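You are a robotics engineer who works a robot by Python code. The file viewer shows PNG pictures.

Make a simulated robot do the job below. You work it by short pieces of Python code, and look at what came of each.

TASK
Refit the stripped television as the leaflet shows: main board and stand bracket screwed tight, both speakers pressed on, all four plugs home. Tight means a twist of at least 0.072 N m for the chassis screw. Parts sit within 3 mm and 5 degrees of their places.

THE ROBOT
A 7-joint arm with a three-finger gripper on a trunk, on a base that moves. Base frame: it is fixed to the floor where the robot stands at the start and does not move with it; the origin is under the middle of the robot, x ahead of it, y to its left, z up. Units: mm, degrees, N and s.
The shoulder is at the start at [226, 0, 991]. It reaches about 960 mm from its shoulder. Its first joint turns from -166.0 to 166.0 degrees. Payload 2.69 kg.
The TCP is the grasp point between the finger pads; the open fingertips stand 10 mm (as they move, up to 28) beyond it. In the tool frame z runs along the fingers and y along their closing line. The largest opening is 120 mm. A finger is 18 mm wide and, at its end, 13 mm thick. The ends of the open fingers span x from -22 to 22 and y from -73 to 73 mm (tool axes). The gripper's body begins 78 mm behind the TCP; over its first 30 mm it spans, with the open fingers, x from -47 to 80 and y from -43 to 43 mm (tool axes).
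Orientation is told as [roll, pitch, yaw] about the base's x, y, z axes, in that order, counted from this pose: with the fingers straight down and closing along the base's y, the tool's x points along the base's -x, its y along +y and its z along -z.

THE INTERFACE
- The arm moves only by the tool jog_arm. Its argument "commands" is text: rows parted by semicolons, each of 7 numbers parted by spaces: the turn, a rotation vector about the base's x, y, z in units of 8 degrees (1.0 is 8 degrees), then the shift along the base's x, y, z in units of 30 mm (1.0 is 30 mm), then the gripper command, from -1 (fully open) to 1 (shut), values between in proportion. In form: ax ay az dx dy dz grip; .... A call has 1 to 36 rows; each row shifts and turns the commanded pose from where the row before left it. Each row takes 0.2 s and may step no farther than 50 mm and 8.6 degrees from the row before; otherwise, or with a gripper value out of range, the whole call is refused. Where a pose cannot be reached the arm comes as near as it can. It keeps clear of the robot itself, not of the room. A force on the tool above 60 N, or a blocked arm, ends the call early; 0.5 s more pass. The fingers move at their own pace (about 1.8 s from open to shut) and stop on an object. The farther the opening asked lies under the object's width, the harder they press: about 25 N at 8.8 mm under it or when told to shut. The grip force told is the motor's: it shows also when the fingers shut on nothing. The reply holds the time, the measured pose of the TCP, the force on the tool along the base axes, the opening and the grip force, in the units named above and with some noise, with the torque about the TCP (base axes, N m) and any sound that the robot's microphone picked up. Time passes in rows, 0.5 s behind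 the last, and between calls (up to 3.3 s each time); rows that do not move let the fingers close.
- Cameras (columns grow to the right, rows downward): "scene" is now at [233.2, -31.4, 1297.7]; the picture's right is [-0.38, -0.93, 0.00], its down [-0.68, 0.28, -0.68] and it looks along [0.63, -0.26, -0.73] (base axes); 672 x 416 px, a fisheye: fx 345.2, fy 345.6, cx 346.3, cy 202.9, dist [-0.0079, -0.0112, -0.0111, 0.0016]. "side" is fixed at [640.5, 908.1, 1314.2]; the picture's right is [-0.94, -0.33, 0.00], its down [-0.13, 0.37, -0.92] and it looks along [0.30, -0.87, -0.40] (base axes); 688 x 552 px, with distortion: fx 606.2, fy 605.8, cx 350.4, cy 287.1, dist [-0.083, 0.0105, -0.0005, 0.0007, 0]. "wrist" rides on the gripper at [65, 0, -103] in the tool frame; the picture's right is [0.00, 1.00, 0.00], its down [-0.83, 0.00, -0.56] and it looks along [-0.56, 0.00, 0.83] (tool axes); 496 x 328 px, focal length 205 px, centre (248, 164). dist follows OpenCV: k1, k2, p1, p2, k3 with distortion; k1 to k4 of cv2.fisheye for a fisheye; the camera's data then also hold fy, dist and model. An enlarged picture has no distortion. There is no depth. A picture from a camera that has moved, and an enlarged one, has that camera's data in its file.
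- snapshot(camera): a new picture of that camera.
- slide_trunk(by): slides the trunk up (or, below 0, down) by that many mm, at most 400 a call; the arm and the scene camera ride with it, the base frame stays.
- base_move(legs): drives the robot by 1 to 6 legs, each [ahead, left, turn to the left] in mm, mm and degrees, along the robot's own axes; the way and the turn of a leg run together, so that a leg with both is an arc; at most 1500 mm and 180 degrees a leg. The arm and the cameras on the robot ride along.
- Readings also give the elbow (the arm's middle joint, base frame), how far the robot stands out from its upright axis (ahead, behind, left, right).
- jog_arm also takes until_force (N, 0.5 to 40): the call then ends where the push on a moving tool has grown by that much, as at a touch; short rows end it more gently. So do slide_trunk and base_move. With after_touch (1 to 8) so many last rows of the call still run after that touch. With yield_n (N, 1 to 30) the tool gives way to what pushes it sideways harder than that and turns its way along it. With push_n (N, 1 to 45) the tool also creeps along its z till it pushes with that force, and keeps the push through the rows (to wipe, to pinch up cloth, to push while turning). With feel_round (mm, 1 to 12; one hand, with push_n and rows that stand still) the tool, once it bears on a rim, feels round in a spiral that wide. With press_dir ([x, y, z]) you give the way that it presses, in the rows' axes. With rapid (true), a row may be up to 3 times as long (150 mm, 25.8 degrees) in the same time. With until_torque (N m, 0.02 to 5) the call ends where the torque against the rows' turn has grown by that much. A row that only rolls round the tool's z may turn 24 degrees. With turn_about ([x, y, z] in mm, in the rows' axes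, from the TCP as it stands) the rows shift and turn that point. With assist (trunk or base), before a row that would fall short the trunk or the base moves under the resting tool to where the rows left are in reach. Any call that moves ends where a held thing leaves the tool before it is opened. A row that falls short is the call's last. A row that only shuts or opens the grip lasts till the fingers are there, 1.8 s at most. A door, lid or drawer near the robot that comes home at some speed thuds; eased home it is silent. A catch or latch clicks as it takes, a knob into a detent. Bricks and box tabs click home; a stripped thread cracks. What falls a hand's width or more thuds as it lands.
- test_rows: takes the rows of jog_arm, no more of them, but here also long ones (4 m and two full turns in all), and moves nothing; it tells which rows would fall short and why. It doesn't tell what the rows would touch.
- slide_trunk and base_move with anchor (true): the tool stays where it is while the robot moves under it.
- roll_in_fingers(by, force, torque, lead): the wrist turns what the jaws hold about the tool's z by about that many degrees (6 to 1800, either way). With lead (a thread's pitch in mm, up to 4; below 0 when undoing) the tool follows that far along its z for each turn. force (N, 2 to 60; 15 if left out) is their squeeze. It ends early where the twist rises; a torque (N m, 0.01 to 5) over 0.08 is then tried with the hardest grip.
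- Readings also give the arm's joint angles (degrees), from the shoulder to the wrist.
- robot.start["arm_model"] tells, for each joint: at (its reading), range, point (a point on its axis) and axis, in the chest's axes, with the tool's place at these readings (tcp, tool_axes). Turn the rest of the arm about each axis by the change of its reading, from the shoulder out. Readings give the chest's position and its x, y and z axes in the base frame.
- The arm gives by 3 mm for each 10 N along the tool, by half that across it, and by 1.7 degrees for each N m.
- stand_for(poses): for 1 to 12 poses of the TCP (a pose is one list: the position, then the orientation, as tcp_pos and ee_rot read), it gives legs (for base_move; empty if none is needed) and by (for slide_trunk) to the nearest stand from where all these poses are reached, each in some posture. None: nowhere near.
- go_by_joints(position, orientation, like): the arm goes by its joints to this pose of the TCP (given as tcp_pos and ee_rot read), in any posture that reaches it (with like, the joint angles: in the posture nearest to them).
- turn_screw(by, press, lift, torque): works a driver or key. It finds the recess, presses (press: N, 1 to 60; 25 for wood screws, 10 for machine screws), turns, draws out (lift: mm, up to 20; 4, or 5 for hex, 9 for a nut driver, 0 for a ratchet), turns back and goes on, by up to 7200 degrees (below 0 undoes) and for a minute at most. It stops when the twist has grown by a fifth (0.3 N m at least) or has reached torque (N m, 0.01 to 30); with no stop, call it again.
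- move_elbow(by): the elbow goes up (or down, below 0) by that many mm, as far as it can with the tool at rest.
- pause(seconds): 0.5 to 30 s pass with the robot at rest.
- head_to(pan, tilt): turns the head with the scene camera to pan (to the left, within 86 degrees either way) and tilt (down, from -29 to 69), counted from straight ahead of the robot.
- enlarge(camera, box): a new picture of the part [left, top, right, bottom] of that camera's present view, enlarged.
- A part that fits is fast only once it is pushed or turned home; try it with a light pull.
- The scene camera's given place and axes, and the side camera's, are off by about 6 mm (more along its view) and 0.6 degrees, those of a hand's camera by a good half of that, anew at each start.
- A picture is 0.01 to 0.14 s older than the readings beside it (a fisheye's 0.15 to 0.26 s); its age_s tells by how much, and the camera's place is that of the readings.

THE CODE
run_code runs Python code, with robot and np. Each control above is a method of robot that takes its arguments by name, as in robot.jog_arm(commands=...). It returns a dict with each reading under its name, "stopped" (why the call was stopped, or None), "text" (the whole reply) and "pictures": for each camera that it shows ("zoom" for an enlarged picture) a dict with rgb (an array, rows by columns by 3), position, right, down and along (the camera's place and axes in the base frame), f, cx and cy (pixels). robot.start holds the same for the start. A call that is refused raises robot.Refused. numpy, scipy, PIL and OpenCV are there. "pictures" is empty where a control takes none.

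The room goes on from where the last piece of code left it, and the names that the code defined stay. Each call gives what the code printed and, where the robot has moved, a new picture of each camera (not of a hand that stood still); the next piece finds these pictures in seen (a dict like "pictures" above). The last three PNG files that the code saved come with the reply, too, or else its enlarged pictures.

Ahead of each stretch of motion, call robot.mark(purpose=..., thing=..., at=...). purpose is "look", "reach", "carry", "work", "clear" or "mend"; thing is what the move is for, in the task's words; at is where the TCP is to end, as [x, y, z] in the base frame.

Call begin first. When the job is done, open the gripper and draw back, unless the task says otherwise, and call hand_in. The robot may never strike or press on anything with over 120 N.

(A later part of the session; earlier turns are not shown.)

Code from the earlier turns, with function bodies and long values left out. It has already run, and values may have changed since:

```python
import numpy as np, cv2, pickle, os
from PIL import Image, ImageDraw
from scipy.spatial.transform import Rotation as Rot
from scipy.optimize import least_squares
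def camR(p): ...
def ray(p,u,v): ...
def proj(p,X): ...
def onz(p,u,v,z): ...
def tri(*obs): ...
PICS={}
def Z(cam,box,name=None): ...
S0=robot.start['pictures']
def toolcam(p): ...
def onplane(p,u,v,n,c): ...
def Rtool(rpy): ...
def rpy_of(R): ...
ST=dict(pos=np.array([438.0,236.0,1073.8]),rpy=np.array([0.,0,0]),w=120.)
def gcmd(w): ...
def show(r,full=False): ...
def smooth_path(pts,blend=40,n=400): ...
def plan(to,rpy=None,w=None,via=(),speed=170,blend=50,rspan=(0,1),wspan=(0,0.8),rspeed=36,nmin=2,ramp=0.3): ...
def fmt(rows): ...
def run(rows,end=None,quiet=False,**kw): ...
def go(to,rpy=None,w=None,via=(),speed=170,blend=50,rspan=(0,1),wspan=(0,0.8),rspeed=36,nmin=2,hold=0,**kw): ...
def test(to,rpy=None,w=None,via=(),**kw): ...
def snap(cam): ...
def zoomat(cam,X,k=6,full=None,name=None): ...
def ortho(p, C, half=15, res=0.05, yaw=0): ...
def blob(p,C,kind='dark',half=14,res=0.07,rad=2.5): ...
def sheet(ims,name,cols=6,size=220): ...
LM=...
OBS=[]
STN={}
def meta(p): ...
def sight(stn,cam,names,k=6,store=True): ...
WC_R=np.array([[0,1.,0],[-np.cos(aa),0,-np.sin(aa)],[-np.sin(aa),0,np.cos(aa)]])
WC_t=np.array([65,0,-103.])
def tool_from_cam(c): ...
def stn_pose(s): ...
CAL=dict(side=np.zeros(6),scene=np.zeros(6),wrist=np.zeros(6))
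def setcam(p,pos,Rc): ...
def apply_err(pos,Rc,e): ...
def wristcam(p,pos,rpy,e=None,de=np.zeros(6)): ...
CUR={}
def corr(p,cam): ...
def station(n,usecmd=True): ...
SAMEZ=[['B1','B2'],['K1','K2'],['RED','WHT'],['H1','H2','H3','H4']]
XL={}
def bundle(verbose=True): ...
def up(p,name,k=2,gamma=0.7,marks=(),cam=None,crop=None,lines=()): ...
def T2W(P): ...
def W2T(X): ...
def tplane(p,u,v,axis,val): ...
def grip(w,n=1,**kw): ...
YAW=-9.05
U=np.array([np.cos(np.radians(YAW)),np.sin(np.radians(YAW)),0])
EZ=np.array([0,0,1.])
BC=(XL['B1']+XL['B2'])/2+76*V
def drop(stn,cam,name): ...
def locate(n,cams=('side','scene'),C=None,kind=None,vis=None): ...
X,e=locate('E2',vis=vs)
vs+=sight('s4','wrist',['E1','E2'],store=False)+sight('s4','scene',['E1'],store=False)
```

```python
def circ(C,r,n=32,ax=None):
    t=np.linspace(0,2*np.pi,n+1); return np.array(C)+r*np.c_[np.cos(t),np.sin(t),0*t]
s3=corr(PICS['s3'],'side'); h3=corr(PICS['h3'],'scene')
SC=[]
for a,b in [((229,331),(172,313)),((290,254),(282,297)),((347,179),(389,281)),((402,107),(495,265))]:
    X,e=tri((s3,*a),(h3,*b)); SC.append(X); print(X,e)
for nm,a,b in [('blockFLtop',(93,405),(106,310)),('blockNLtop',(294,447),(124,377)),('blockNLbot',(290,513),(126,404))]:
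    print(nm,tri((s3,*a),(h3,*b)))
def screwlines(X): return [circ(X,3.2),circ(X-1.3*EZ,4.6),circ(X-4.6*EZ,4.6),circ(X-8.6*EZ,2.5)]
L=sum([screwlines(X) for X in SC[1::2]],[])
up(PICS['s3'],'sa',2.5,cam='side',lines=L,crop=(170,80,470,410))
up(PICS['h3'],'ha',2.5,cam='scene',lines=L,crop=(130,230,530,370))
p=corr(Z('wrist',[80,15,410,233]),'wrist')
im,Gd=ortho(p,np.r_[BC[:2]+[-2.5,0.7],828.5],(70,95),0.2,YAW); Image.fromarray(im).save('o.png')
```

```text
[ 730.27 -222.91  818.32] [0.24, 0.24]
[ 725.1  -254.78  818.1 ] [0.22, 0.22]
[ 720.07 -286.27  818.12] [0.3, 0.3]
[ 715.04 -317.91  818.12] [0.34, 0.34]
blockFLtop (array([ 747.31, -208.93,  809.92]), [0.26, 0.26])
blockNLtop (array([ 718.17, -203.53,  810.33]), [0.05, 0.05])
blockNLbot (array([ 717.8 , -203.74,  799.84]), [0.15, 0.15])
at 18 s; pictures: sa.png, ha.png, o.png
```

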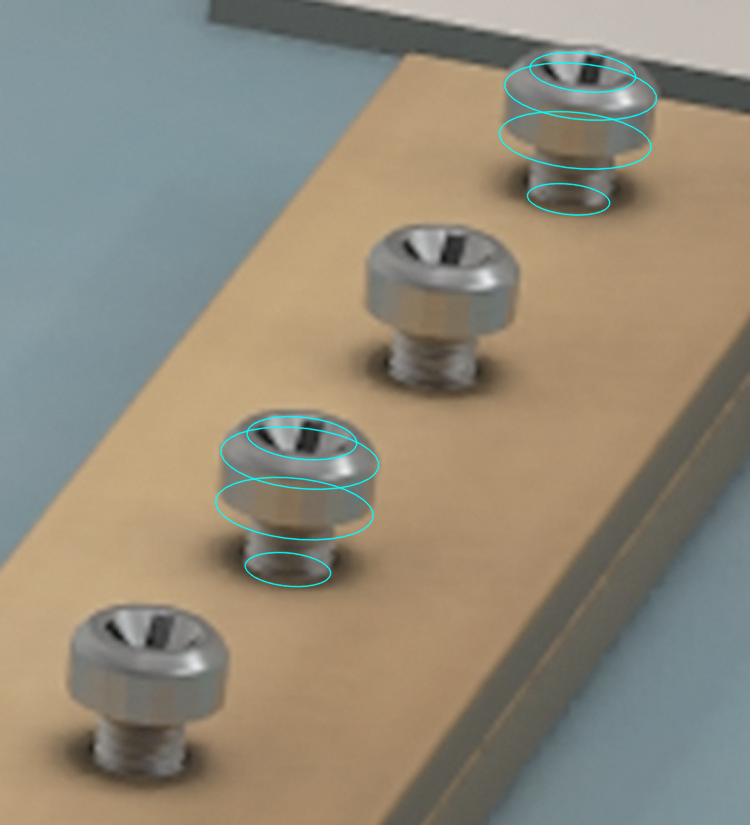

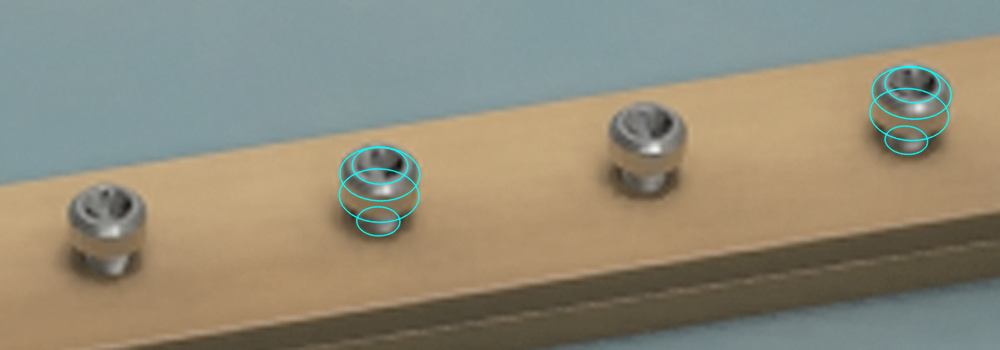

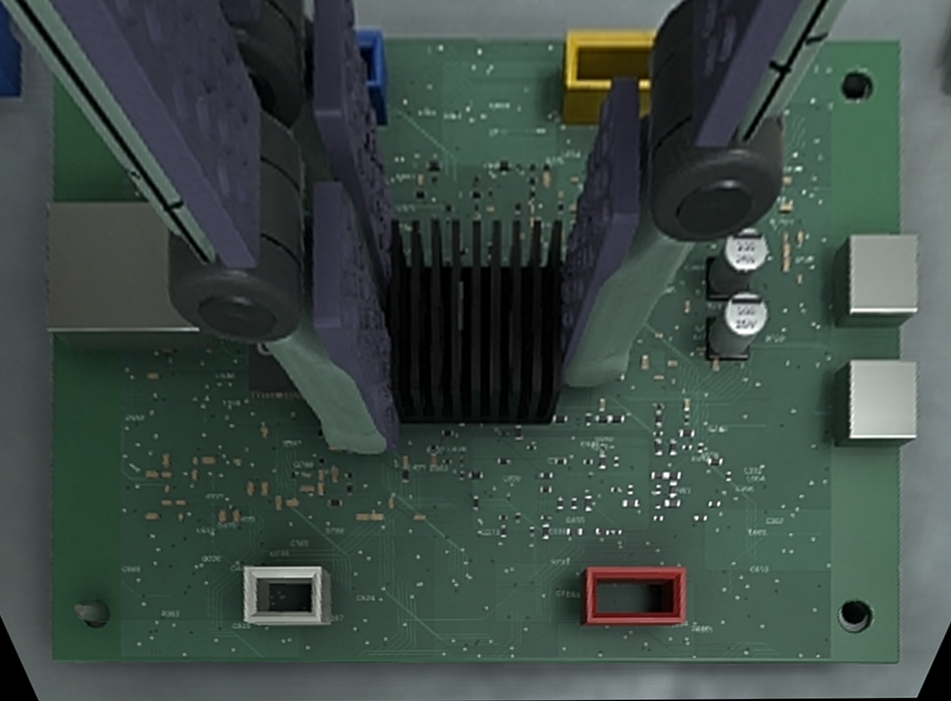

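```python
robot.mark(purpose='clear',thing='main board',at=[806,203,910])
r=grip(42,1)
S=SC[0]+[-0.2,0,0]; T=S+6.5*U
robot.mark(purpose='reach',thing='chassis screw',at=[T[0],T[1],840])
r=go([T[0],T[1],855],w=20,via=[[806,203,915],[T[0],T[1],915]],speed=170,blend=35,wspan=(0.2,0.8),hold=1)
station('s5')
vs=[]; print('E2',locate('E2',vis=vs),XL['B2']); print('E1',locate('E1',vis=vs),XL['B1'])
L=screwlines(S)
up(zoomat('wrist',S+10*EZ,4,corr(snap('wrist'),'wrist')),'wa',2,cam='wrist',lines=L)
up(zoomat('side',S+10*EZ,6,corr(snap('side'),'side')),'sa',2.5,cam='side',lines=L,crop=(170,100,520,400))
up(zoomat('scene',S+10*EZ,6,corr(snap('scene'),'scene')),'ha',2.5,cam='scene',lines=L,crop=(150,130,520,450))
```

```text
t 18.6 stop: None | pos [806.2, 202.7, 860.5] rot [0.2, -0.1, -8.8] F [-0.2, 0.5, -0.2] T [0.02, -0.01, 0.01] w 41.4 g 0.1
   mean force: [0.51, -0.69, 0.23] | joint angles: [17.5, 103.6, -92.1, 72.4, -76.6, 91.9, -116.2] | elbow: [570.7, -71.9, 1070.8] | joints allow a turn about the tool's z of: [290.0, -50.0] | robot x, y, heading: [1.2, -1.3, -0.0] | chest position: [125.0, 0.8, 990.3]
t 23.2 stop: None | pos [738.2, -224.6, 855.2] rot [-0.2, -0.2, -8.9] F [0.2, 0.1, -0.8] T [0.01, 0.0, 0.0] w 19.2 g 0.0
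   joint angles: [68.5, 101.1, -87.1, 88.2, -79.1, 93.0, -150.7] | elbow: [389.0, -313.8, 1061.6] | joints allow a turn about the tool's z of: [330.0, -20.0] | robot x, y, heading: [1.2, -1.3, -0.0] | chest position: [126.3, 0.8, 992.0]
s5 cmd [ 736.49 -223.93  855.  ] [ 0.    0.   -9.05] read [738.2, -224.6, 855.2] [-0.2, -0.2, -8.9] cam [ 737.85 -224.01  854.61] [-0.11 -0.19 -8.73]
E2 (array([742.71, 135.84, 828.26]), [0.03, 0.03]) [743.85 135.34 827.08]
E1 (array([847.43, 118.81, 828.36]), [0.0, 0.0]) [848.61 118.64 827.09]
at 23 s; pictures: scene, wrist, side, wa.png, sa.png, ha.png
```

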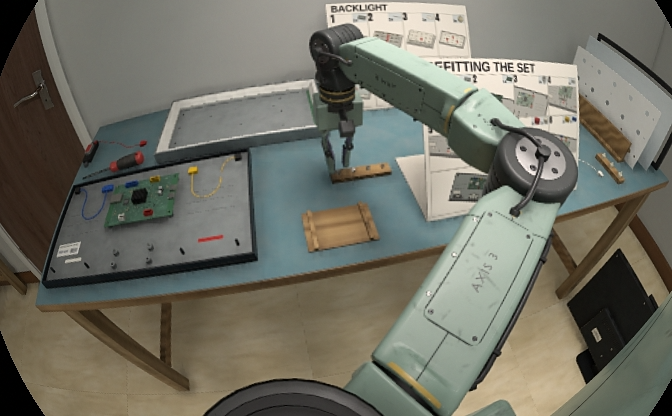

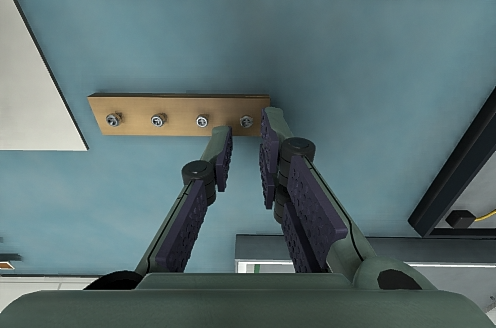

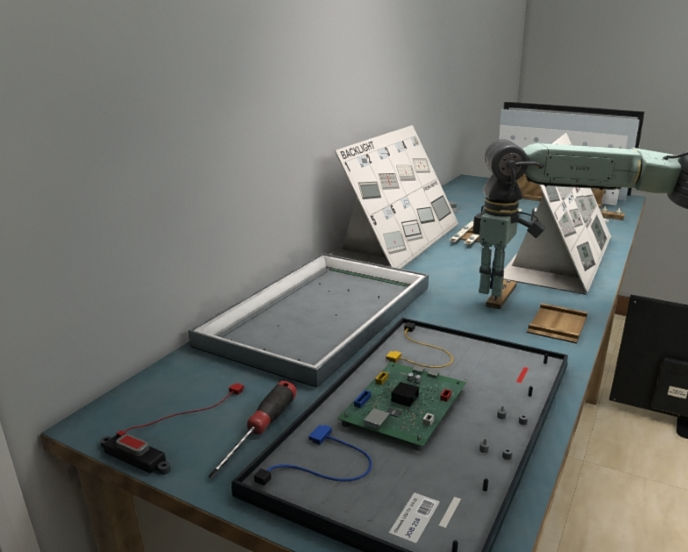

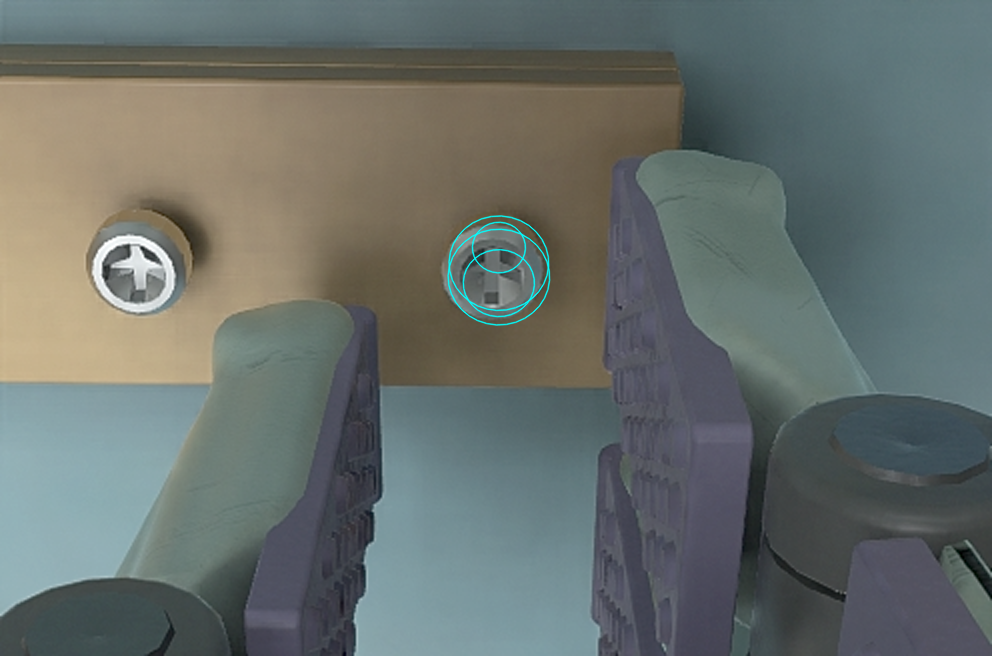

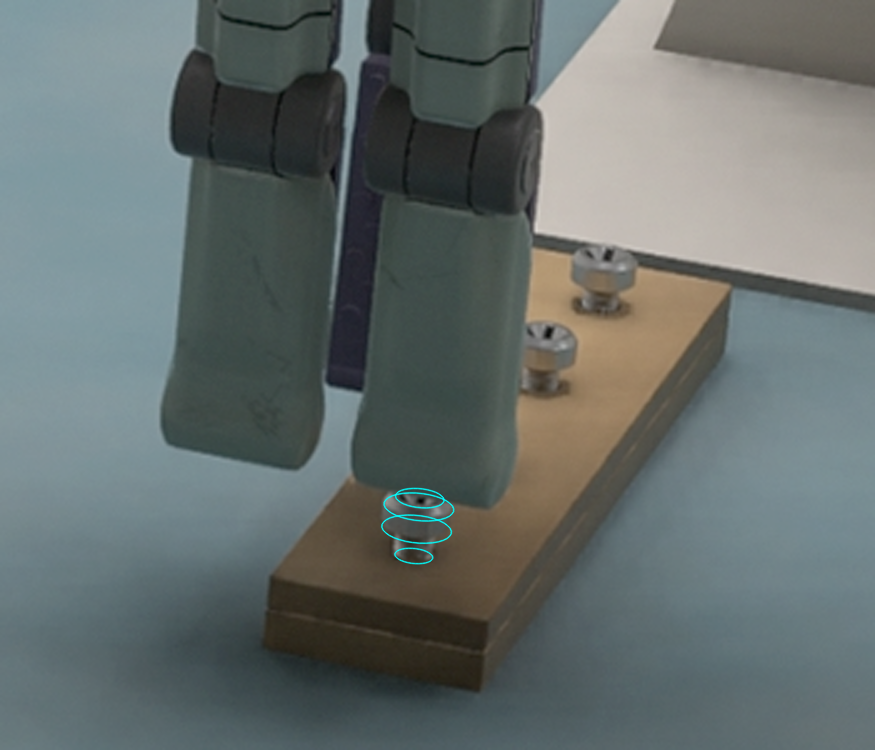

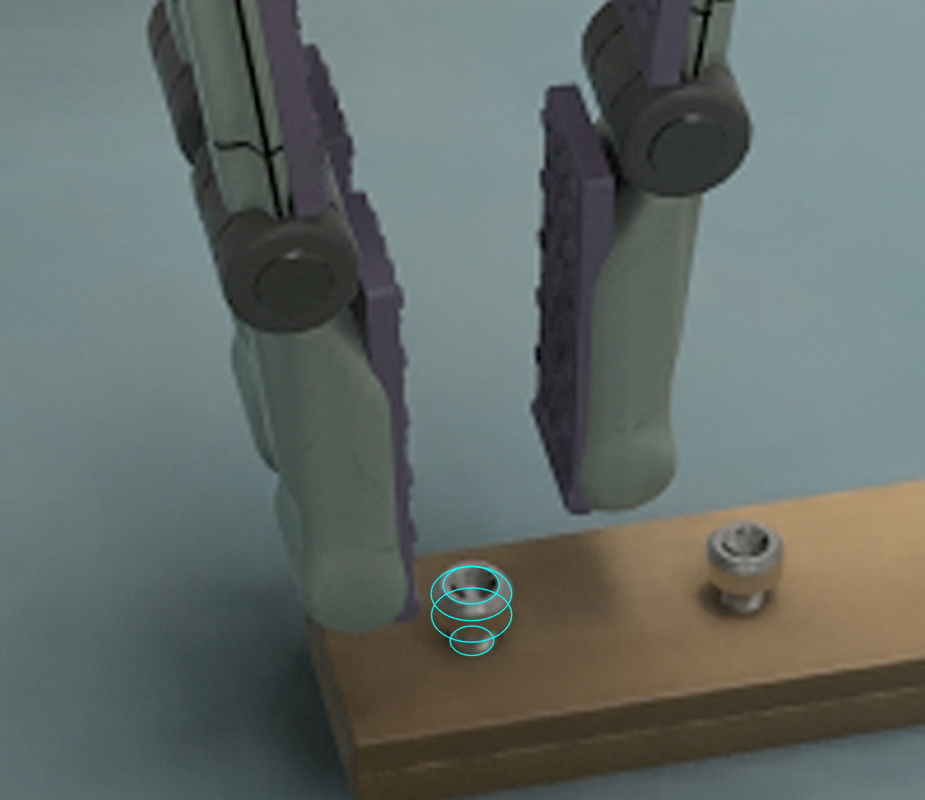

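```python
print(seen['scene']['position'].tolist(),seen['scene']['along'].tolist(),S0['scene']['along'].tolist())
wa,ha,sa=PICS['wa'],PICS['ha'],PICS['sa']
for nm,a,b in [('cap fing',(909,440),(295,285)),('thumb tip +x',(375,309),(569,511)),('fing tip +x',(615,161),(417,617)),('fing top +x',(694,431),(397,289)),('screw1',(492,280),(471,580)),('screw2',(133,274),(746,542))]:
    X,e=tri((wa,*a),(ha,*b)); print(nm,X,W2T(X),e)
for nm,a,b in [('thumb tip -x',(382,497),(327,385)),('screw1',(492,280),(417,498))]:
    X,e=tri((wa,*a),(sa,*b)); print(nm,X,W2T(X),e)
X,e=tri((ha,532,408),(sa,327,385)); print(X,W2T(X),e)
for uv,y in [((375,309),-9.8),((382,497),-9.8),((615,161),9.8),((604,367),9.8),((600,448),9.8),((592,620),9.8)]:
    print(uv,tplane(wa,*uv,2,27.3))
```

```text
[233.2, -31.4, 1298.5] [0.6283, -0.2555, -0.7348] [0.6283, -0.2554, -0.7348]
cap fing [ 716.95 -198.69  879.48] [ 24.2   21.97 -24.64] [0.12, 0.12]
thumb tip +x [ 726.04 -233.    829.54] [ 10.03 -10.44  25.39] [0.26, 0.26]
fing tip +x [ 717.07 -211.5   828.27] [22.22  9.41 26.6 ] [0.06, 0.06]
fing top +x [ 716.58 -209.83  875.9 ] [ 22.85  10.9  -21.03] [0.05, 0.05]
screw1 [ 729.34 -223.03  819.57] [ 8.33 -0.07 35.35] [0.4, 0.4]
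screw2 [ 723.91 -254.58  819.56] [  8.82 -32.08  35.42] [0.25, 0.25]
thumb tip -x [ 744.99 -235.89  827.57] [ -9.14 -10.37  27.41] [0.09, 0.09]
screw1 [ 730.19 -223.54  817.87] [ 7.42 -0.43 37.05] [0.33, 0.33]
[ 745.24 -236.43  827.72] [ -9.47 -10.86  27.26] [0.49, 0.49]
(375, 309) [  9.13 -10.34  27.3 ]
(382, 497) [ -9.18 -10.36  27.3 ]
(615, 161) [22.01  9.41 27.3 ]
(604, 367) [ 3.87  9.29 27.3 ]
(600, 448) [-4.04  9.26 27.3 ]
(592, 620) [-22.59   9.24  27.3 ]
at 23 s; pictures: none, as the robot has not moved
```

```python
WFIX=CAL['wrist'][:3]+[0.5,0,0]
import inspect
_b=bundle
def bundle(verbose=True):
    names=sorted({o['name'] for o in OBS}); names=[n for n in names if len({(o['cam'],o['stn'] if o['cam']=='wrist' else 0) for o in OBS if o['name']==n})>1]
    O=[o for o in OBS if o['name'] in names]
    stns=sorted({o['stn'] for o in O if o['cam']=='wrist'})
    x0=np.r_[CAL['side'],CAL['scene'],CAL['wrist'],np.zeros(6*len(stns)),np.concatenate([np.array(LM[n][0],float) for n in names])]
    SP={s:stn_pose(STN[s]) for s in stns}; CR=[camR(o['p']) for o in O]
    def unpack(x):
        c=dict(side=x[:6],scene=x[6:12],wrist=x[12:18]); de={s:x[18+6*i:24+6*i] for i,s in enumerate(stns)}
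        k=18+6*len(stns); return c,de,{n:x[k+3*i:k+3*i+3] for i,n in enumerate(names)}
    def res(x,raw=False):
        c,de,X=unpack(x); out=[]; WP={}
        for s in stns:
            Rt=Rot.from_rotvec(de[s][3:],degrees=True).as_matrix()@Rtool(SP[s][1]); pos=SP[s][0]+de[s][:3]
            WP[s]=apply_err(pos+Rt@WC_t,WC_R@Rt.T,c['wrist'])
        E={k:Rot.from_rotvec(c[k][3:],degrees=True).as_matrix() for k in c}
        for o,R_ in zip(O,CR):
            p=o['p']
            if o['cam']=='wrist': pos,Rc=WP[o['stn']]
            else: pos,Rc=p['position']+R_.T@c[o['cam']][:3],(R_.T@E[o['cam']]).T
            q=Rc@(X[o['name']]-pos); e=q[:2]-(o['uv']-[p['cx'],p['cy']])/p['f']*q[2]
            out.append(e if raw else e/o.get('sig',0.15))
        if raw: return out
        out+= [c['side']/[4,4,7,.4,.4,.4],c['scene']/[4,4,7,.4,.4,.4],(c['wrist']-np.r_[WFIX,0,0,0])/[.1,.1,.1,.25,.25,.25]]
        out+= [de[s]/[.5,.5,.5,.1,.1,.1] for s in stns]
        for g in SAMEZ:
            g=[n for n in g if n in X]
            out.append([(X[n][2]-X[g[0]][2])/0.1 for n in g[1:]])
        return np.concatenate(out)
    sol=least_squares(res,x0,loss='soft_l1',f_scale=2.5); c,de,X=unpack(sol.x)
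    CAL.update(c); XL.update(X)
    for n in X: LM[n]=(X[n].copy(),LM[n][1])
    for s in stns: STN[s]['de']=de[s]
    if verbose:
        for k in c: print(k,c[k])
        for s in stns: print(s,de[s])
        for n in ['B1','B2','K1','K2','RED','WHT']: print(n,X[n])
    rr=res(sol.x,True); print('rms',np.sqrt(np.mean(np.square(rr))))
bundle()
wa=corr(PICS['wa'],'wrist')
for uv in [(375,309),(382,497),(615,161),(604,367),(600,448),(592,620)]: print(uv,tplane(wa,*uv,2,27.3))
s3=corr(PICS['s3'],'side'); h3=corr(PICS['h3'],'scene')
SC=[tri((s3,*a),(h3,*b))[0]+[-0.2,0,0] for a,b in [((229,331),(172,313)),((290,254),(282,297)),((347,179),(389,281)),((402,107),(495,265))]]; print(SC)
r=go(ST['pos']-1.0*U+[0,0,-15.6],speed=30,hold=1)
station('s6')
S=SC[0]; L=screwlines(S)
up(Z('wrist',[205,100,288,155]),'w0',1.5,cam='wrist',lines=L)
print(W2T(S))
if abs(r['wrist_force'][2])<3 and 5<W2T(S)[0]<8.3:
    r=grip(0,2)
    station('s6')
    up(Z('wrist',[205,100,288,155]),'wa',1.5,cam='wrist',lines=L)
    up(zoomat('scene',S+10*EZ,6,corr(snap('scene'),'scene')),'ha',2.5,cam='scene',crop=(180,200,500,450))
```

```text
side [-1.71 -0.62 -2.49 -0.15 -0.1   0.04]
scene [ 1.09 -0.7  -0.99  0.02  0.36 -0.21]
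wrist [ 0.17 -0.59  0.69  0.09  0.43 -0.26]
s0 [ 0.12  0.   -0.1   0.01  0.01  0.09]
s1 [-0.44  0.07  0.13  0.02  0.01 -0.01]
s2 [ 0.21 -0.06 -0.11 -0.01 -0.01  0.  ]
s3 [ 0.06 -0.02  0.06  0.    0.   -0.02]
B1 [848.51 119.26 827.02]
B2 [743.76 135.92 827.01]
K1 [643.48 187.27 824.87]
K2 [656.41 268.4  824.89]
RED [654.6   59.78 815.31]
WHT [706.52 386.09 815.3 ]
rms 0.025263518146872048
(375, 309) [ 9.16 -9.83 27.3 ]
(382, 497) [-9.15 -9.85 27.3 ]
(615, 161) [22.04  9.92 27.3 ]
(604, 367) [ 3.9   9.79 27.3 ]
(600, 448) [-4.01  9.77 27.3 ]
(592, 620) [-22.55   9.75  27.3 ]
[array([ 730.13, -222.34,  818.27]), array([ 724.97, -254.22,  818.05]), array([ 719.96, -285.71,  818.07]), array([ 714.94, -317.36,  818.07])]
t 24.3 stop: None | pos [735.5, -223.8, 839.2] rot [-0.1, -0.2, -8.9] F [-0.3, 0.2, -0.3] T [-0.03, 0.02, -0.02] w 19.2 g 0.0
   joint angles: [69.0, 100.0, -88.1, 89.5, -80.1, 91.8, -150.2] | elbow: [387.5, -318.2, 1056.2] | joints allow a turn about the tool's z of: [330.0, -20.0] | robot x, y, heading: [1.2, -1.3, -0.0] | chest position: [126.3, 0.8, 992.0]
s6 cmd [ 735.5  -223.77  839.4 ] [ 0.    0.   -9.05] read [735.5, -223.8, 839.2] [-0.1, -0.2, -8.9] cam [ 735.64 -221.66  838.25] [-0.01 -0.22 -8.66]
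[ 5.52 -0.09 20.67]
t 25.3 stop: None | pos [734.7, -223.1, 838.3] rot [-0.1, -0.2, -8.9] F [-0.2, 0.9, 0.5] T [0.02, 0.0, 0.03] w 9.1 g 24.9
   mean force: [-0.06, -0.05, 0.22] | joint angles: [69.1, 100.0, -88.0, 89.5, -80.1, 91.8, -150.3] | elbow: [384.8, -317.1, 1055.8] | joints allow a turn about the tool's z of: [330.0, -20.0] | robot x, y, heading: [1.2, -1.3, -0.0] | chest position: [126.3, 0.8, 992.0]
s6 cmd [ 735.5  -223.77  839.4 ] [ 0.    0.   -9.05] read [734.7, -223.1, 838.3] [-0.1, -0.2, -8.9] cam [ 734.96 -224.08  838.1 ] [ 0.   -0.17 -8.71]
at 25 s; pictures: scene, wrist, side, w0.png, wa.png, ha.png
```

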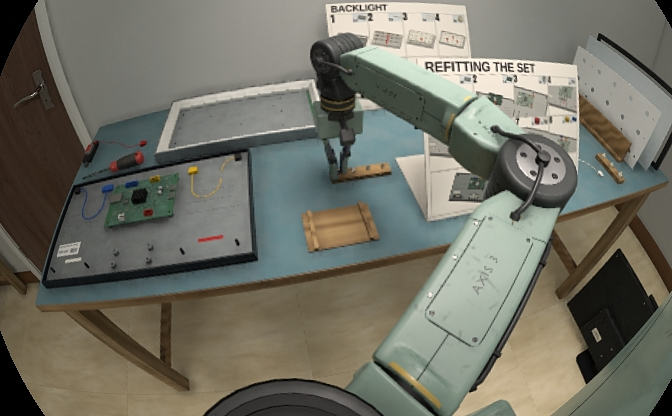

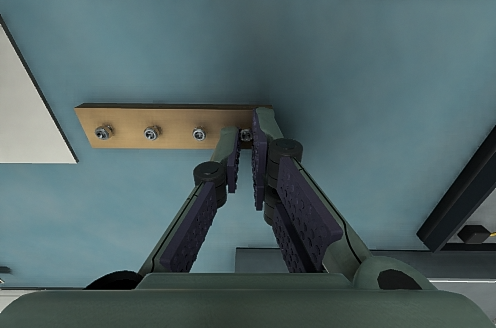

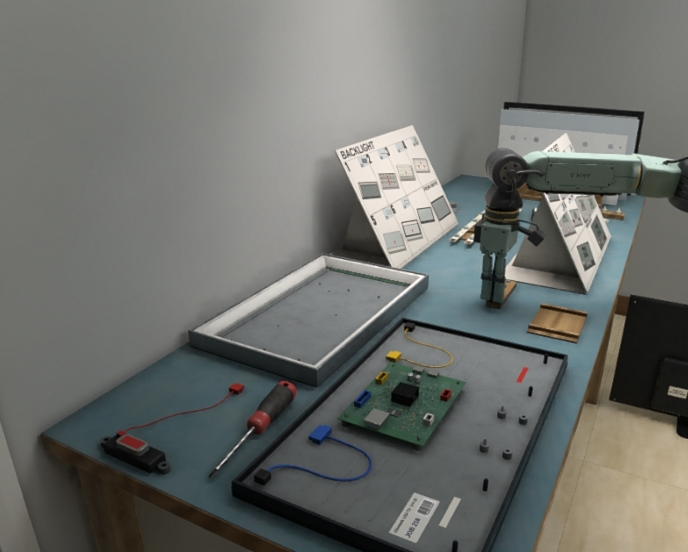

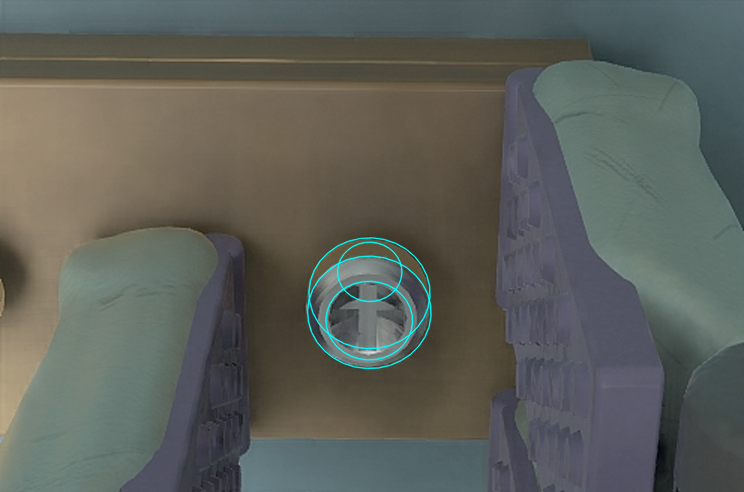

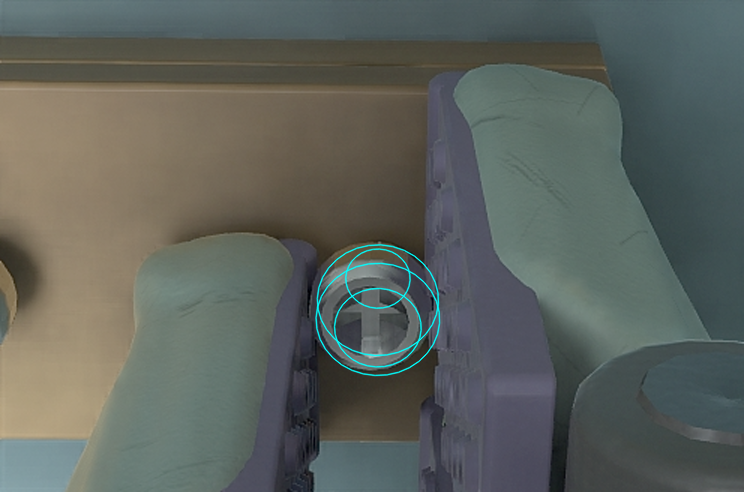

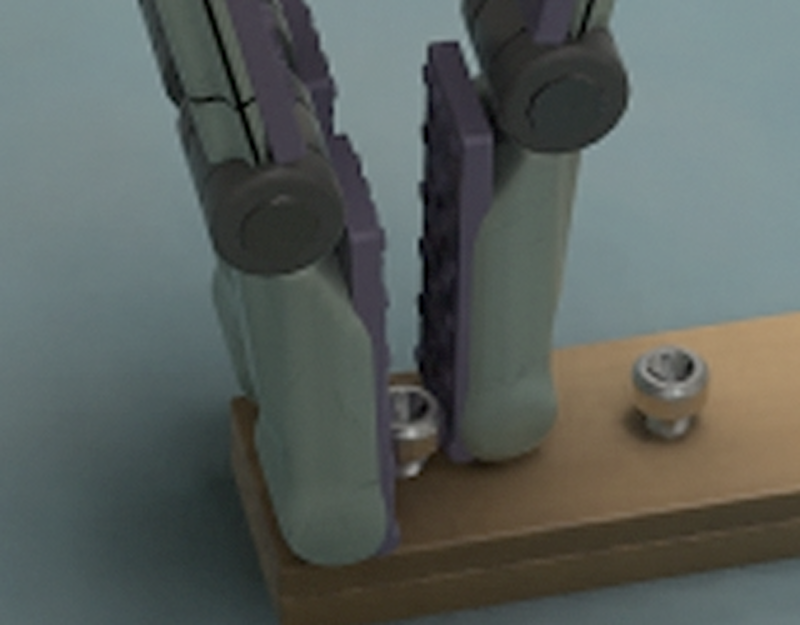

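```python
def xt(yaw): return Rtool([0,0,yaw])[:,0]
def yt(yaw): return Rtool([0,0,yaw])[:,1]
A=XL['B2']+[-0.55,0.25,0]
T=A-5.6*xt(-70)
robot.mark(purpose='carry',thing='chassis screw',at=[T[0],T[1],860])
p0=ST['pos']
r=go([T[0],T[1],866],[0,0,-70],via=[[p0[0],p0[1],895],[T[0],T[1],895]],speed=170,blend=28,rspan=(0.12,0.85),hold=2)
station('s7')
S=T2W([5.6,0,20.7]); L=screwlines(S)[:3]+[circ(S-12.3*EZ,2.5),circ(XL['B2'],2.5)]
print(S,XL['B2'])
up(Z('wrist',[205,90,288,145]),'wa',2,cam='wrist',lines=L)
up(zoomat('side',S-5*EZ,6,corr(snap('side'),'side')),'sa',3,cam='side',crop=(200,160,490,400),lines=L)
up(zoomat('scene',S-5*EZ,6,corr(snap('scene'),'scene')),'ha',2.5,cam='scene',crop=(180,200,500,470),lines=L)
```

```text
t 29.2 stop: None | pos [747.7, 133.3, 867.2] rot [-0.2, 0.1, -70.0] F [-0.2, 0.3, -0.8] T [-0.02, 0.04, 0.0] w 9.1 g 24.9
   mean force: [-0.23, -0.35, -0.09] | joint angles: [33.1, 108.2, -91.2, 92.2, -71.7, 88.3, -51.4] | elbow: [530.9, -160.6, 1102.6] | joints allow a turn about the tool's z of: [230.0, -120.0] | robot x, y, heading: [1.2, -1.3, -0.0] | chest position: [126.8, -0.1, 990.5]
s7 cmd [745.13 130.91 866.  ] [  0.   0. -70.] read [747.7, 133.3, 867.2] [-0.2, 0.1, -70.0] cam [747.96 131.93 865.64] [ -0.21   0.14 -69.75]
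[744.95 137.32 845.59] [743.76 135.92 827.01]
at 29 s; pictures: scene, wrist, side, wa.png, sa.png, ha.png
```

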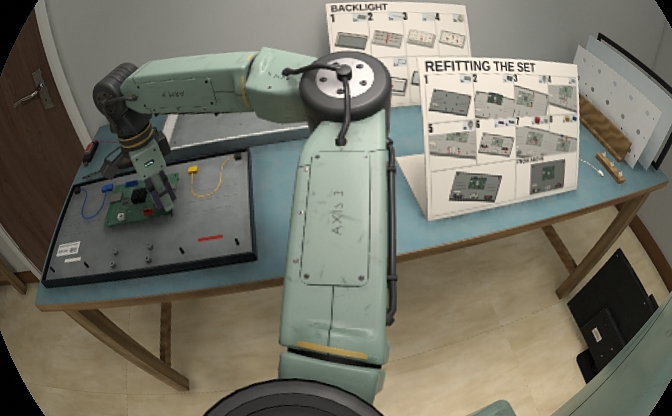

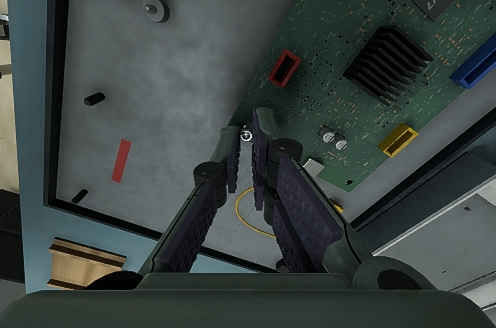

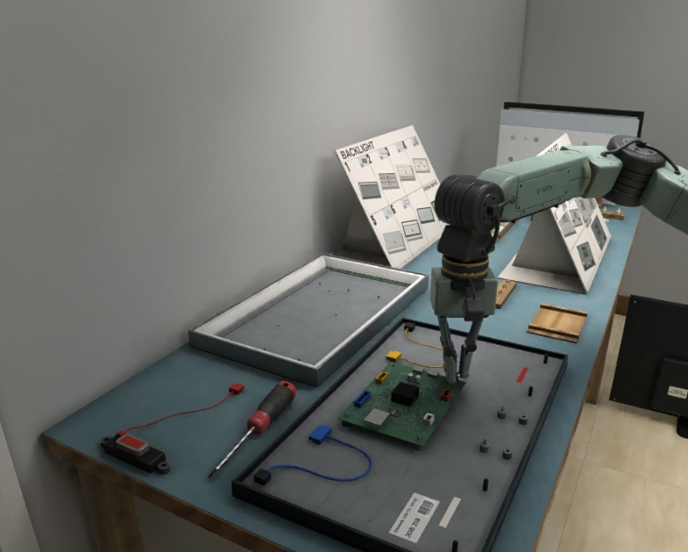

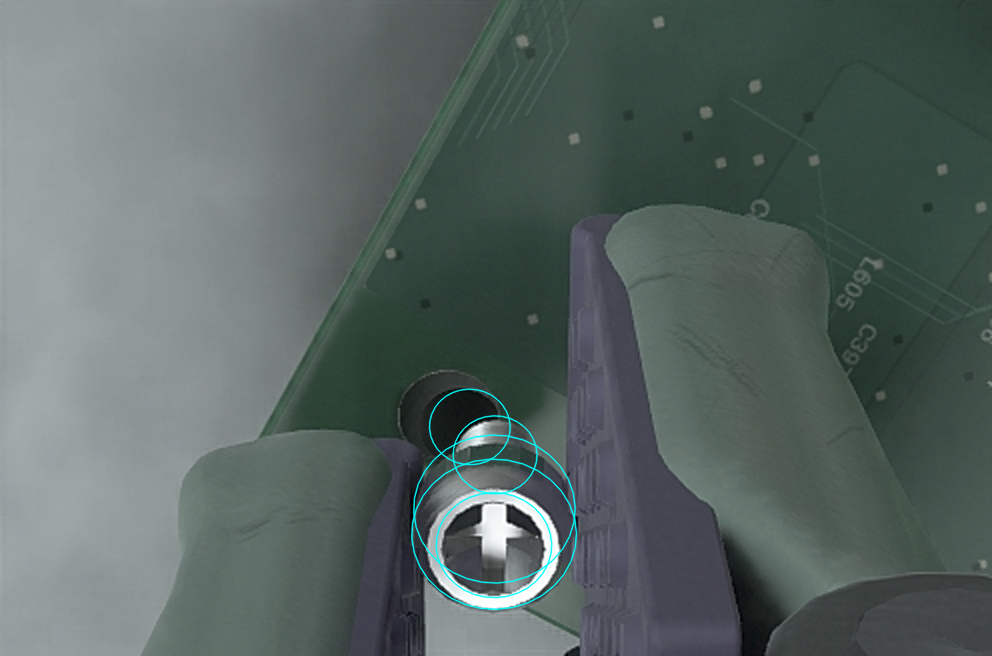

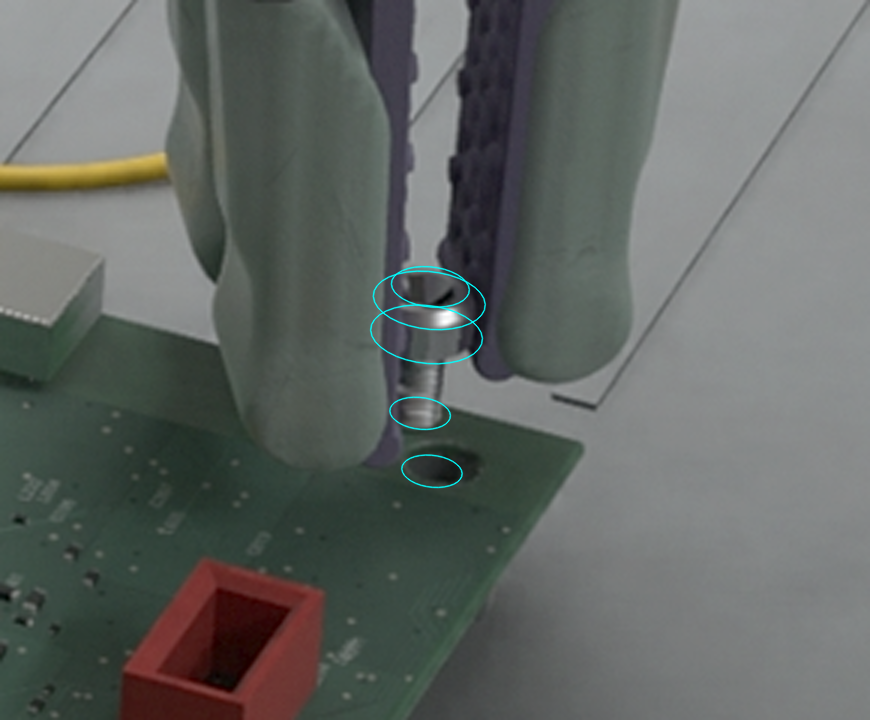

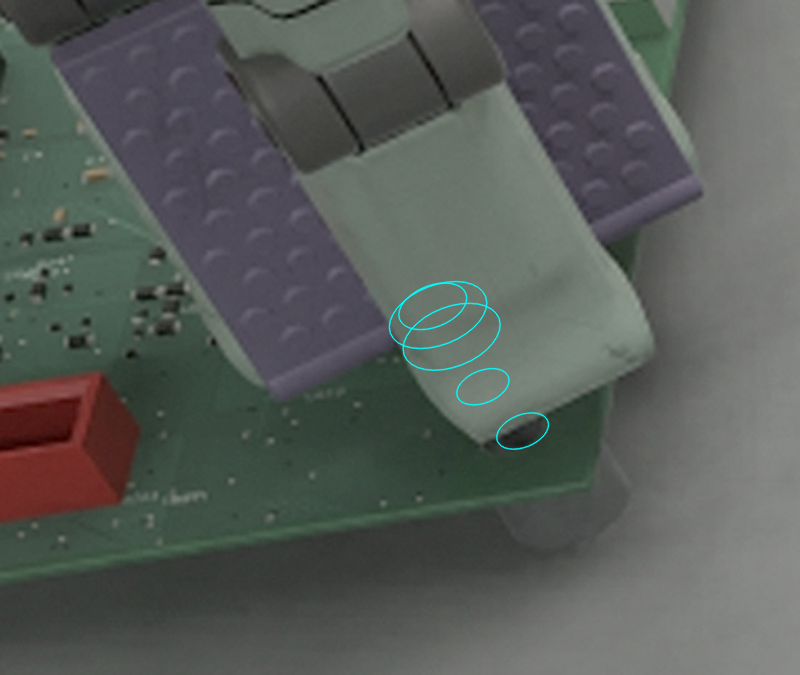

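```python
XL['E1']=np.array([847.33,119.43,828.3]); XL['E2']=np.array([742.62,136.42,828.25])
LM['E1']=(XL['E1'],'nongreen'); LM['E2']=(XL['E2'],'nongreen')
def refine(names,extra=(),vis=None,sig=(1.5,0.12)):
    CUR['de']=np.zeros(6); full=snap('wrist'); ob=list(extra)
    for n in names:
        C,kind=LM[n]; C=np.array(C,float)
        p=zoomat('wrist',C,6 if kind not in('red','white') else 3,corr(full,'wrist')); pc=corr(p,'wrist')
        X,d,v=blob(pc,C,kind,half={'dark':9,'nongreen':10}.get(kind,38),res=0.07 if kind in('dark','nongreen') else 0.15,rad=2.5 if kind=='dark' else 3.1)
        ob.append((meta(p),proj(pc,X),C))
        if vis is not None: vis.append(v)
    def res(de):
        out=[]
        for p,uv,C in ob:
            q=wristcam(p,CUR['pos'],CUR['rpy'],None,de); c=camR(q)@(C-q['position'])
            out.append((c[:2]-(np.array(uv)-[p['cx'],p['cy']])/p['f']*c[2])/0.12)
        return np.r_[np.concatenate(out),de/([sig[0]]*3+[sig[1]]*3)]
    s=least_squares(res,np.zeros(6),loss='soft_l1',f_scale=2); CUR['de']=s.x
    print('refined pos',CUR['pos']+s.x[:3],'de',s.x,'res mm',s.fun[:-6]*0.12)
refine(['E1','RED']); SH=np.array([5.6,0,20.7]); print(T2W(SH+[0,0,12.3]))
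tip=T2W(SH+[0,0,12.3]); d=np.r_[A[:2],829.6]-tip; print(d)
r=go(ST['pos']+d,speed=8,hold=2)
station('s7',False); refine(['E1','RED']); print('tip',T2W(SH+[0,0,12.3]),'aim',A)
S=T2W(SH); L=[circ(S-12.3*EZ,2.5),circ(XL['B2'],2.5)]
up(zoomat('side',S-5*EZ,6,corr(snap('side'),'side')),'sa',3,cam='side',crop=(250,210,440,350),lines=L)
```

```text
refined pos [747.51 132.11 865.91] de [ 0.58  0.06 -0.37 -0.02  0.04  0.07] res mm [ 0.   -0.02  0.    0.02]
[745.47 137.37 832.92]
[-2.25 -1.2  -3.32]
t 30.5 stop: None | pos [743.4, 129.2, 863.4] rot [-0.2, 0.1, -70.0] F [-0.5, -0.3, -0.3] T [0.0, 0.0, 0.03] w 9.1 g 25.6
   mean force: [0.07, -0.08, 0.31] | joint angles: [33.8, 108.0, -91.2, 93.3, -71.9, 87.9, -51.1] | elbow: [530.5, -163.1, 1096.8] | joints allow a turn about the tool's z of: [230.0, -120.0] | robot x, y, heading: [1.2, -1.3, -0.0] | chest position: [126.8, -0.1, 990.5]
s7 cmd [742.87 129.71 862.68] [  0.   0. -70.] read [743.4, 129.2, 863.4] [-0.2, 0.1, -70.0] cam [744.98 129.49 862.89] [ -0.23   0.19 -69.76]
refined pos [744.62 129.28 862.51] de [ 0.43 -0.07 -0.63 -0.    0.01  0.03] res mm [-0.   -0.01  0.    0.01]
tip [742.54 134.57 829.53] aim [743.21 136.17 827.01]
at 31 s; pictures: scene, wrist, side, sa.png
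```

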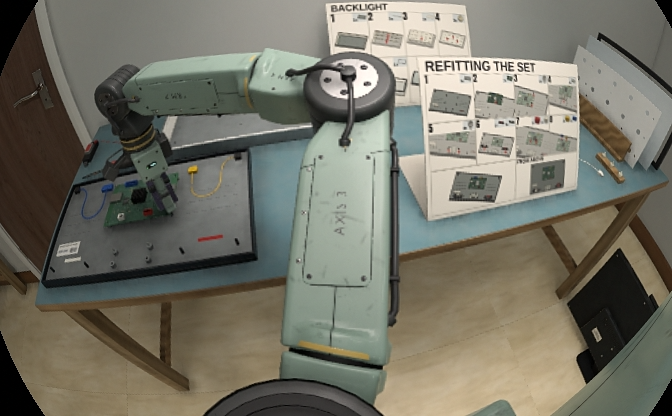

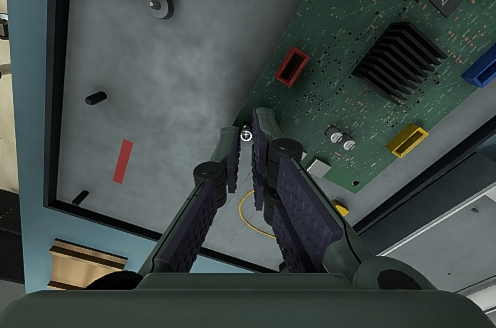

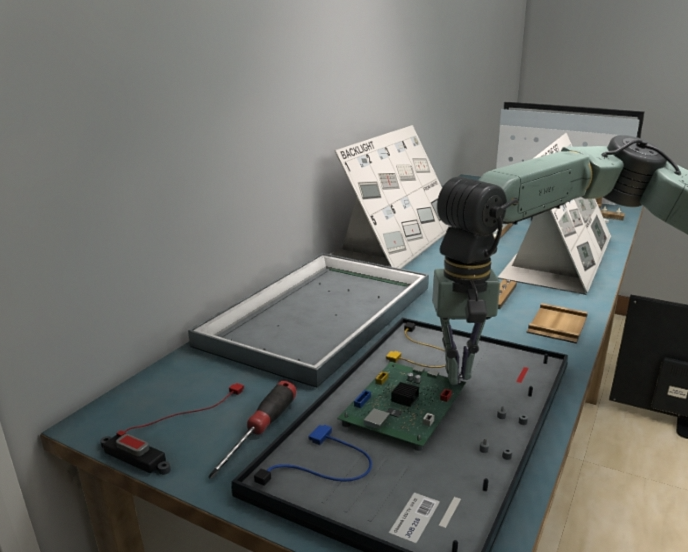

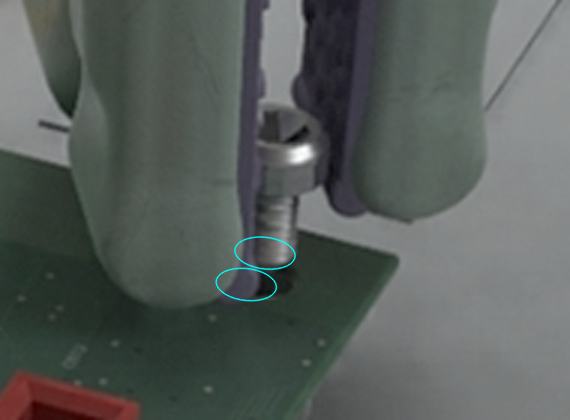

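```python
r=go(ST['pos']+[0.3,1.0,-0.3],speed=5,hold=2)
station('s7',False); refine(['E1','RED']); print('tip',T2W(SH+[0,0,12.3]),'aim',A)
```

```text
t 31.4 stop: None | pos [743.7, 131.4, 862.5] rot [-0.2, 0.1, -70.0] F [-0.9, -0.2, -0.8] T [-0.01, 0.03, 0.0] w 9.1 g 25.0
   mean force: [0.65, -0.28, -0.21] | joint angles: [33.6, 108.0, -91.3, 93.1, -71.9, 88.0, -51.1] | elbow: [531.6, -158.0, 1102.5] | joints allow a turn about the tool's z of: [230.0, -120.0] | robot x, y, heading: [1.2, -1.3, -0.0] | chest position: [126.8, -0.1, 990.5]
s7 cmd [743.17 130.71 862.38] [  0.   0. -70.] read [743.7, 131.4, 862.5] [-0.2, 0.1, -70.0] cam [745.19 130.04 863.58] [ -0.13   0.1  -69.68]
refined pos [744.85 130.33 862.43] de [ 0.41 -0.39 -0.61 -0.01  0.02  0.04] res mm [-0.   -0.01  0.    0.01]
tip [742.8  135.6  829.44] aim [743.21 136.17 827.01]
at 31 s; pictures: scene, wrist, side, 260_zoom.png, 261_zoom.png
```

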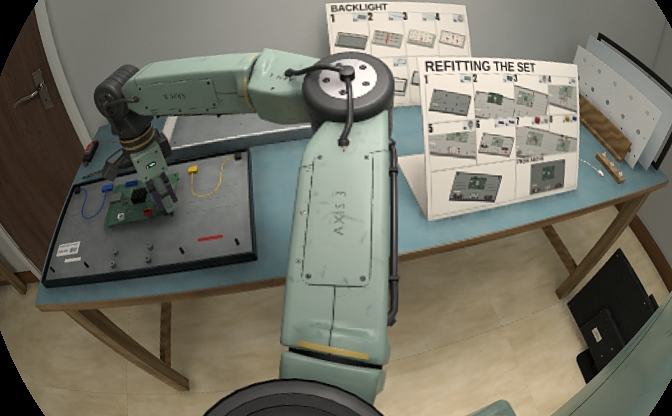

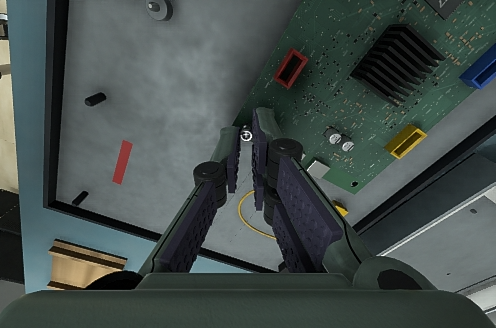

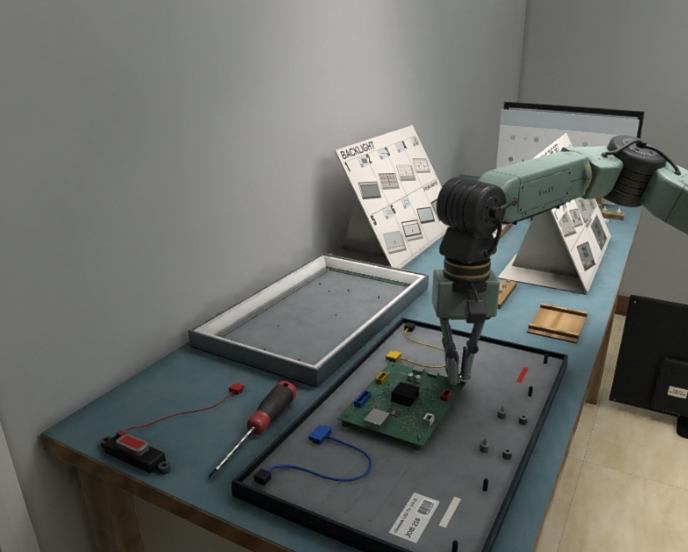

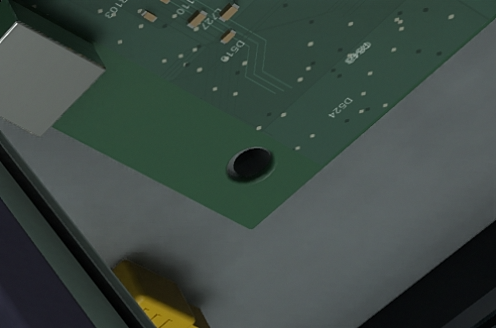

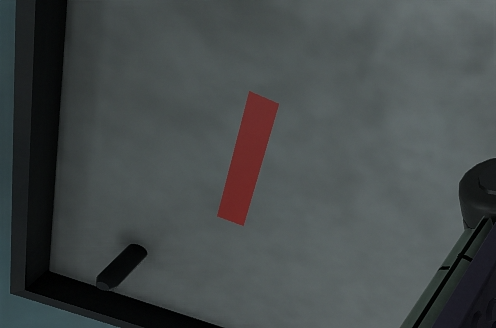

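```python
def view(C,cam='side',name='sa',lines=(),half=(110,80),k=3,zoom=6,marks=()):
    p=zoomat(cam,C,zoom,corr(snap(cam),cam)); u,v=proj(corr(p,cam),C); H,W=p['rgb'].shape[:2]
    hx,hy=min(half[0],W//2),min(half[1],H//2)
    u=int(np.clip(u,hx,W-hx)); v=int(np.clip(v,hy,H-hy))
    return up(p,name,k,cam=cam,crop=(u-hx,v-hy,u+hx,v+hy),lines=lines,marks=marks)
p0=ST['pos']
r=go(p0+[0.45,0.5,-3.2],via=[p0+[0.35,0.55,-0.7]],blend=0.3,speed=4,hold=2,until_force=3)
station('s7',False); refine(['E1','RED']); tip=T2W(SH+[0,0,12.3]); print('tip',tip,'B2',XL['B2'])
view(tip,lines=[circ(XL['B2'],2.5)]);
```

```text
t 33.4 stop: stopped in row 7: the force on the tool changed by as much as was asked; the commanded pose now lies on the row's line, as far along as the tool got | pos [743.0, 131.3, 861.2] rot [-0.3, 0.1, -70.0] F [-0.5, 0.0, 0.8] T [0.0, 0.01, 0.04] w 9.1 g 25.3
   joint angles: [33.7, 107.9, -91.4, 93.4, -72.0, 87.8, -50.9] | elbow: [531.3, -159.8, 1099.4] | joints allow a turn about the tool's z of: [230.0, -120.0] | robot x, y, heading: [1.2, -1.3, -0.0] | chest position: [126.8, -0.1, 990.4] | stopped in row 7: the force on the tool changed by as much as was asked; the commanded pose now lies on the row's line, as far along as the tool got
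s7 cmd [743.  131.3 861.2] [  0.   0. -70.] read [743.0, 131.3, 861.2] [-0.3, 0.1, -70.0] cam [743.51 130.53 861.75] [ -0.34   0.14 -69.78]
refined pos [744.15 130.74 860.64] de [ 0.9  -0.18 -0.83  0.01 -0.01  0.  ] res mm [-0.    0.    0.01 -0.  ]
tip [742.04 136.   827.66] B2 [743.76 135.92 827.01]
at 33 s; pictures: scene, wrist, side, sa.png
```

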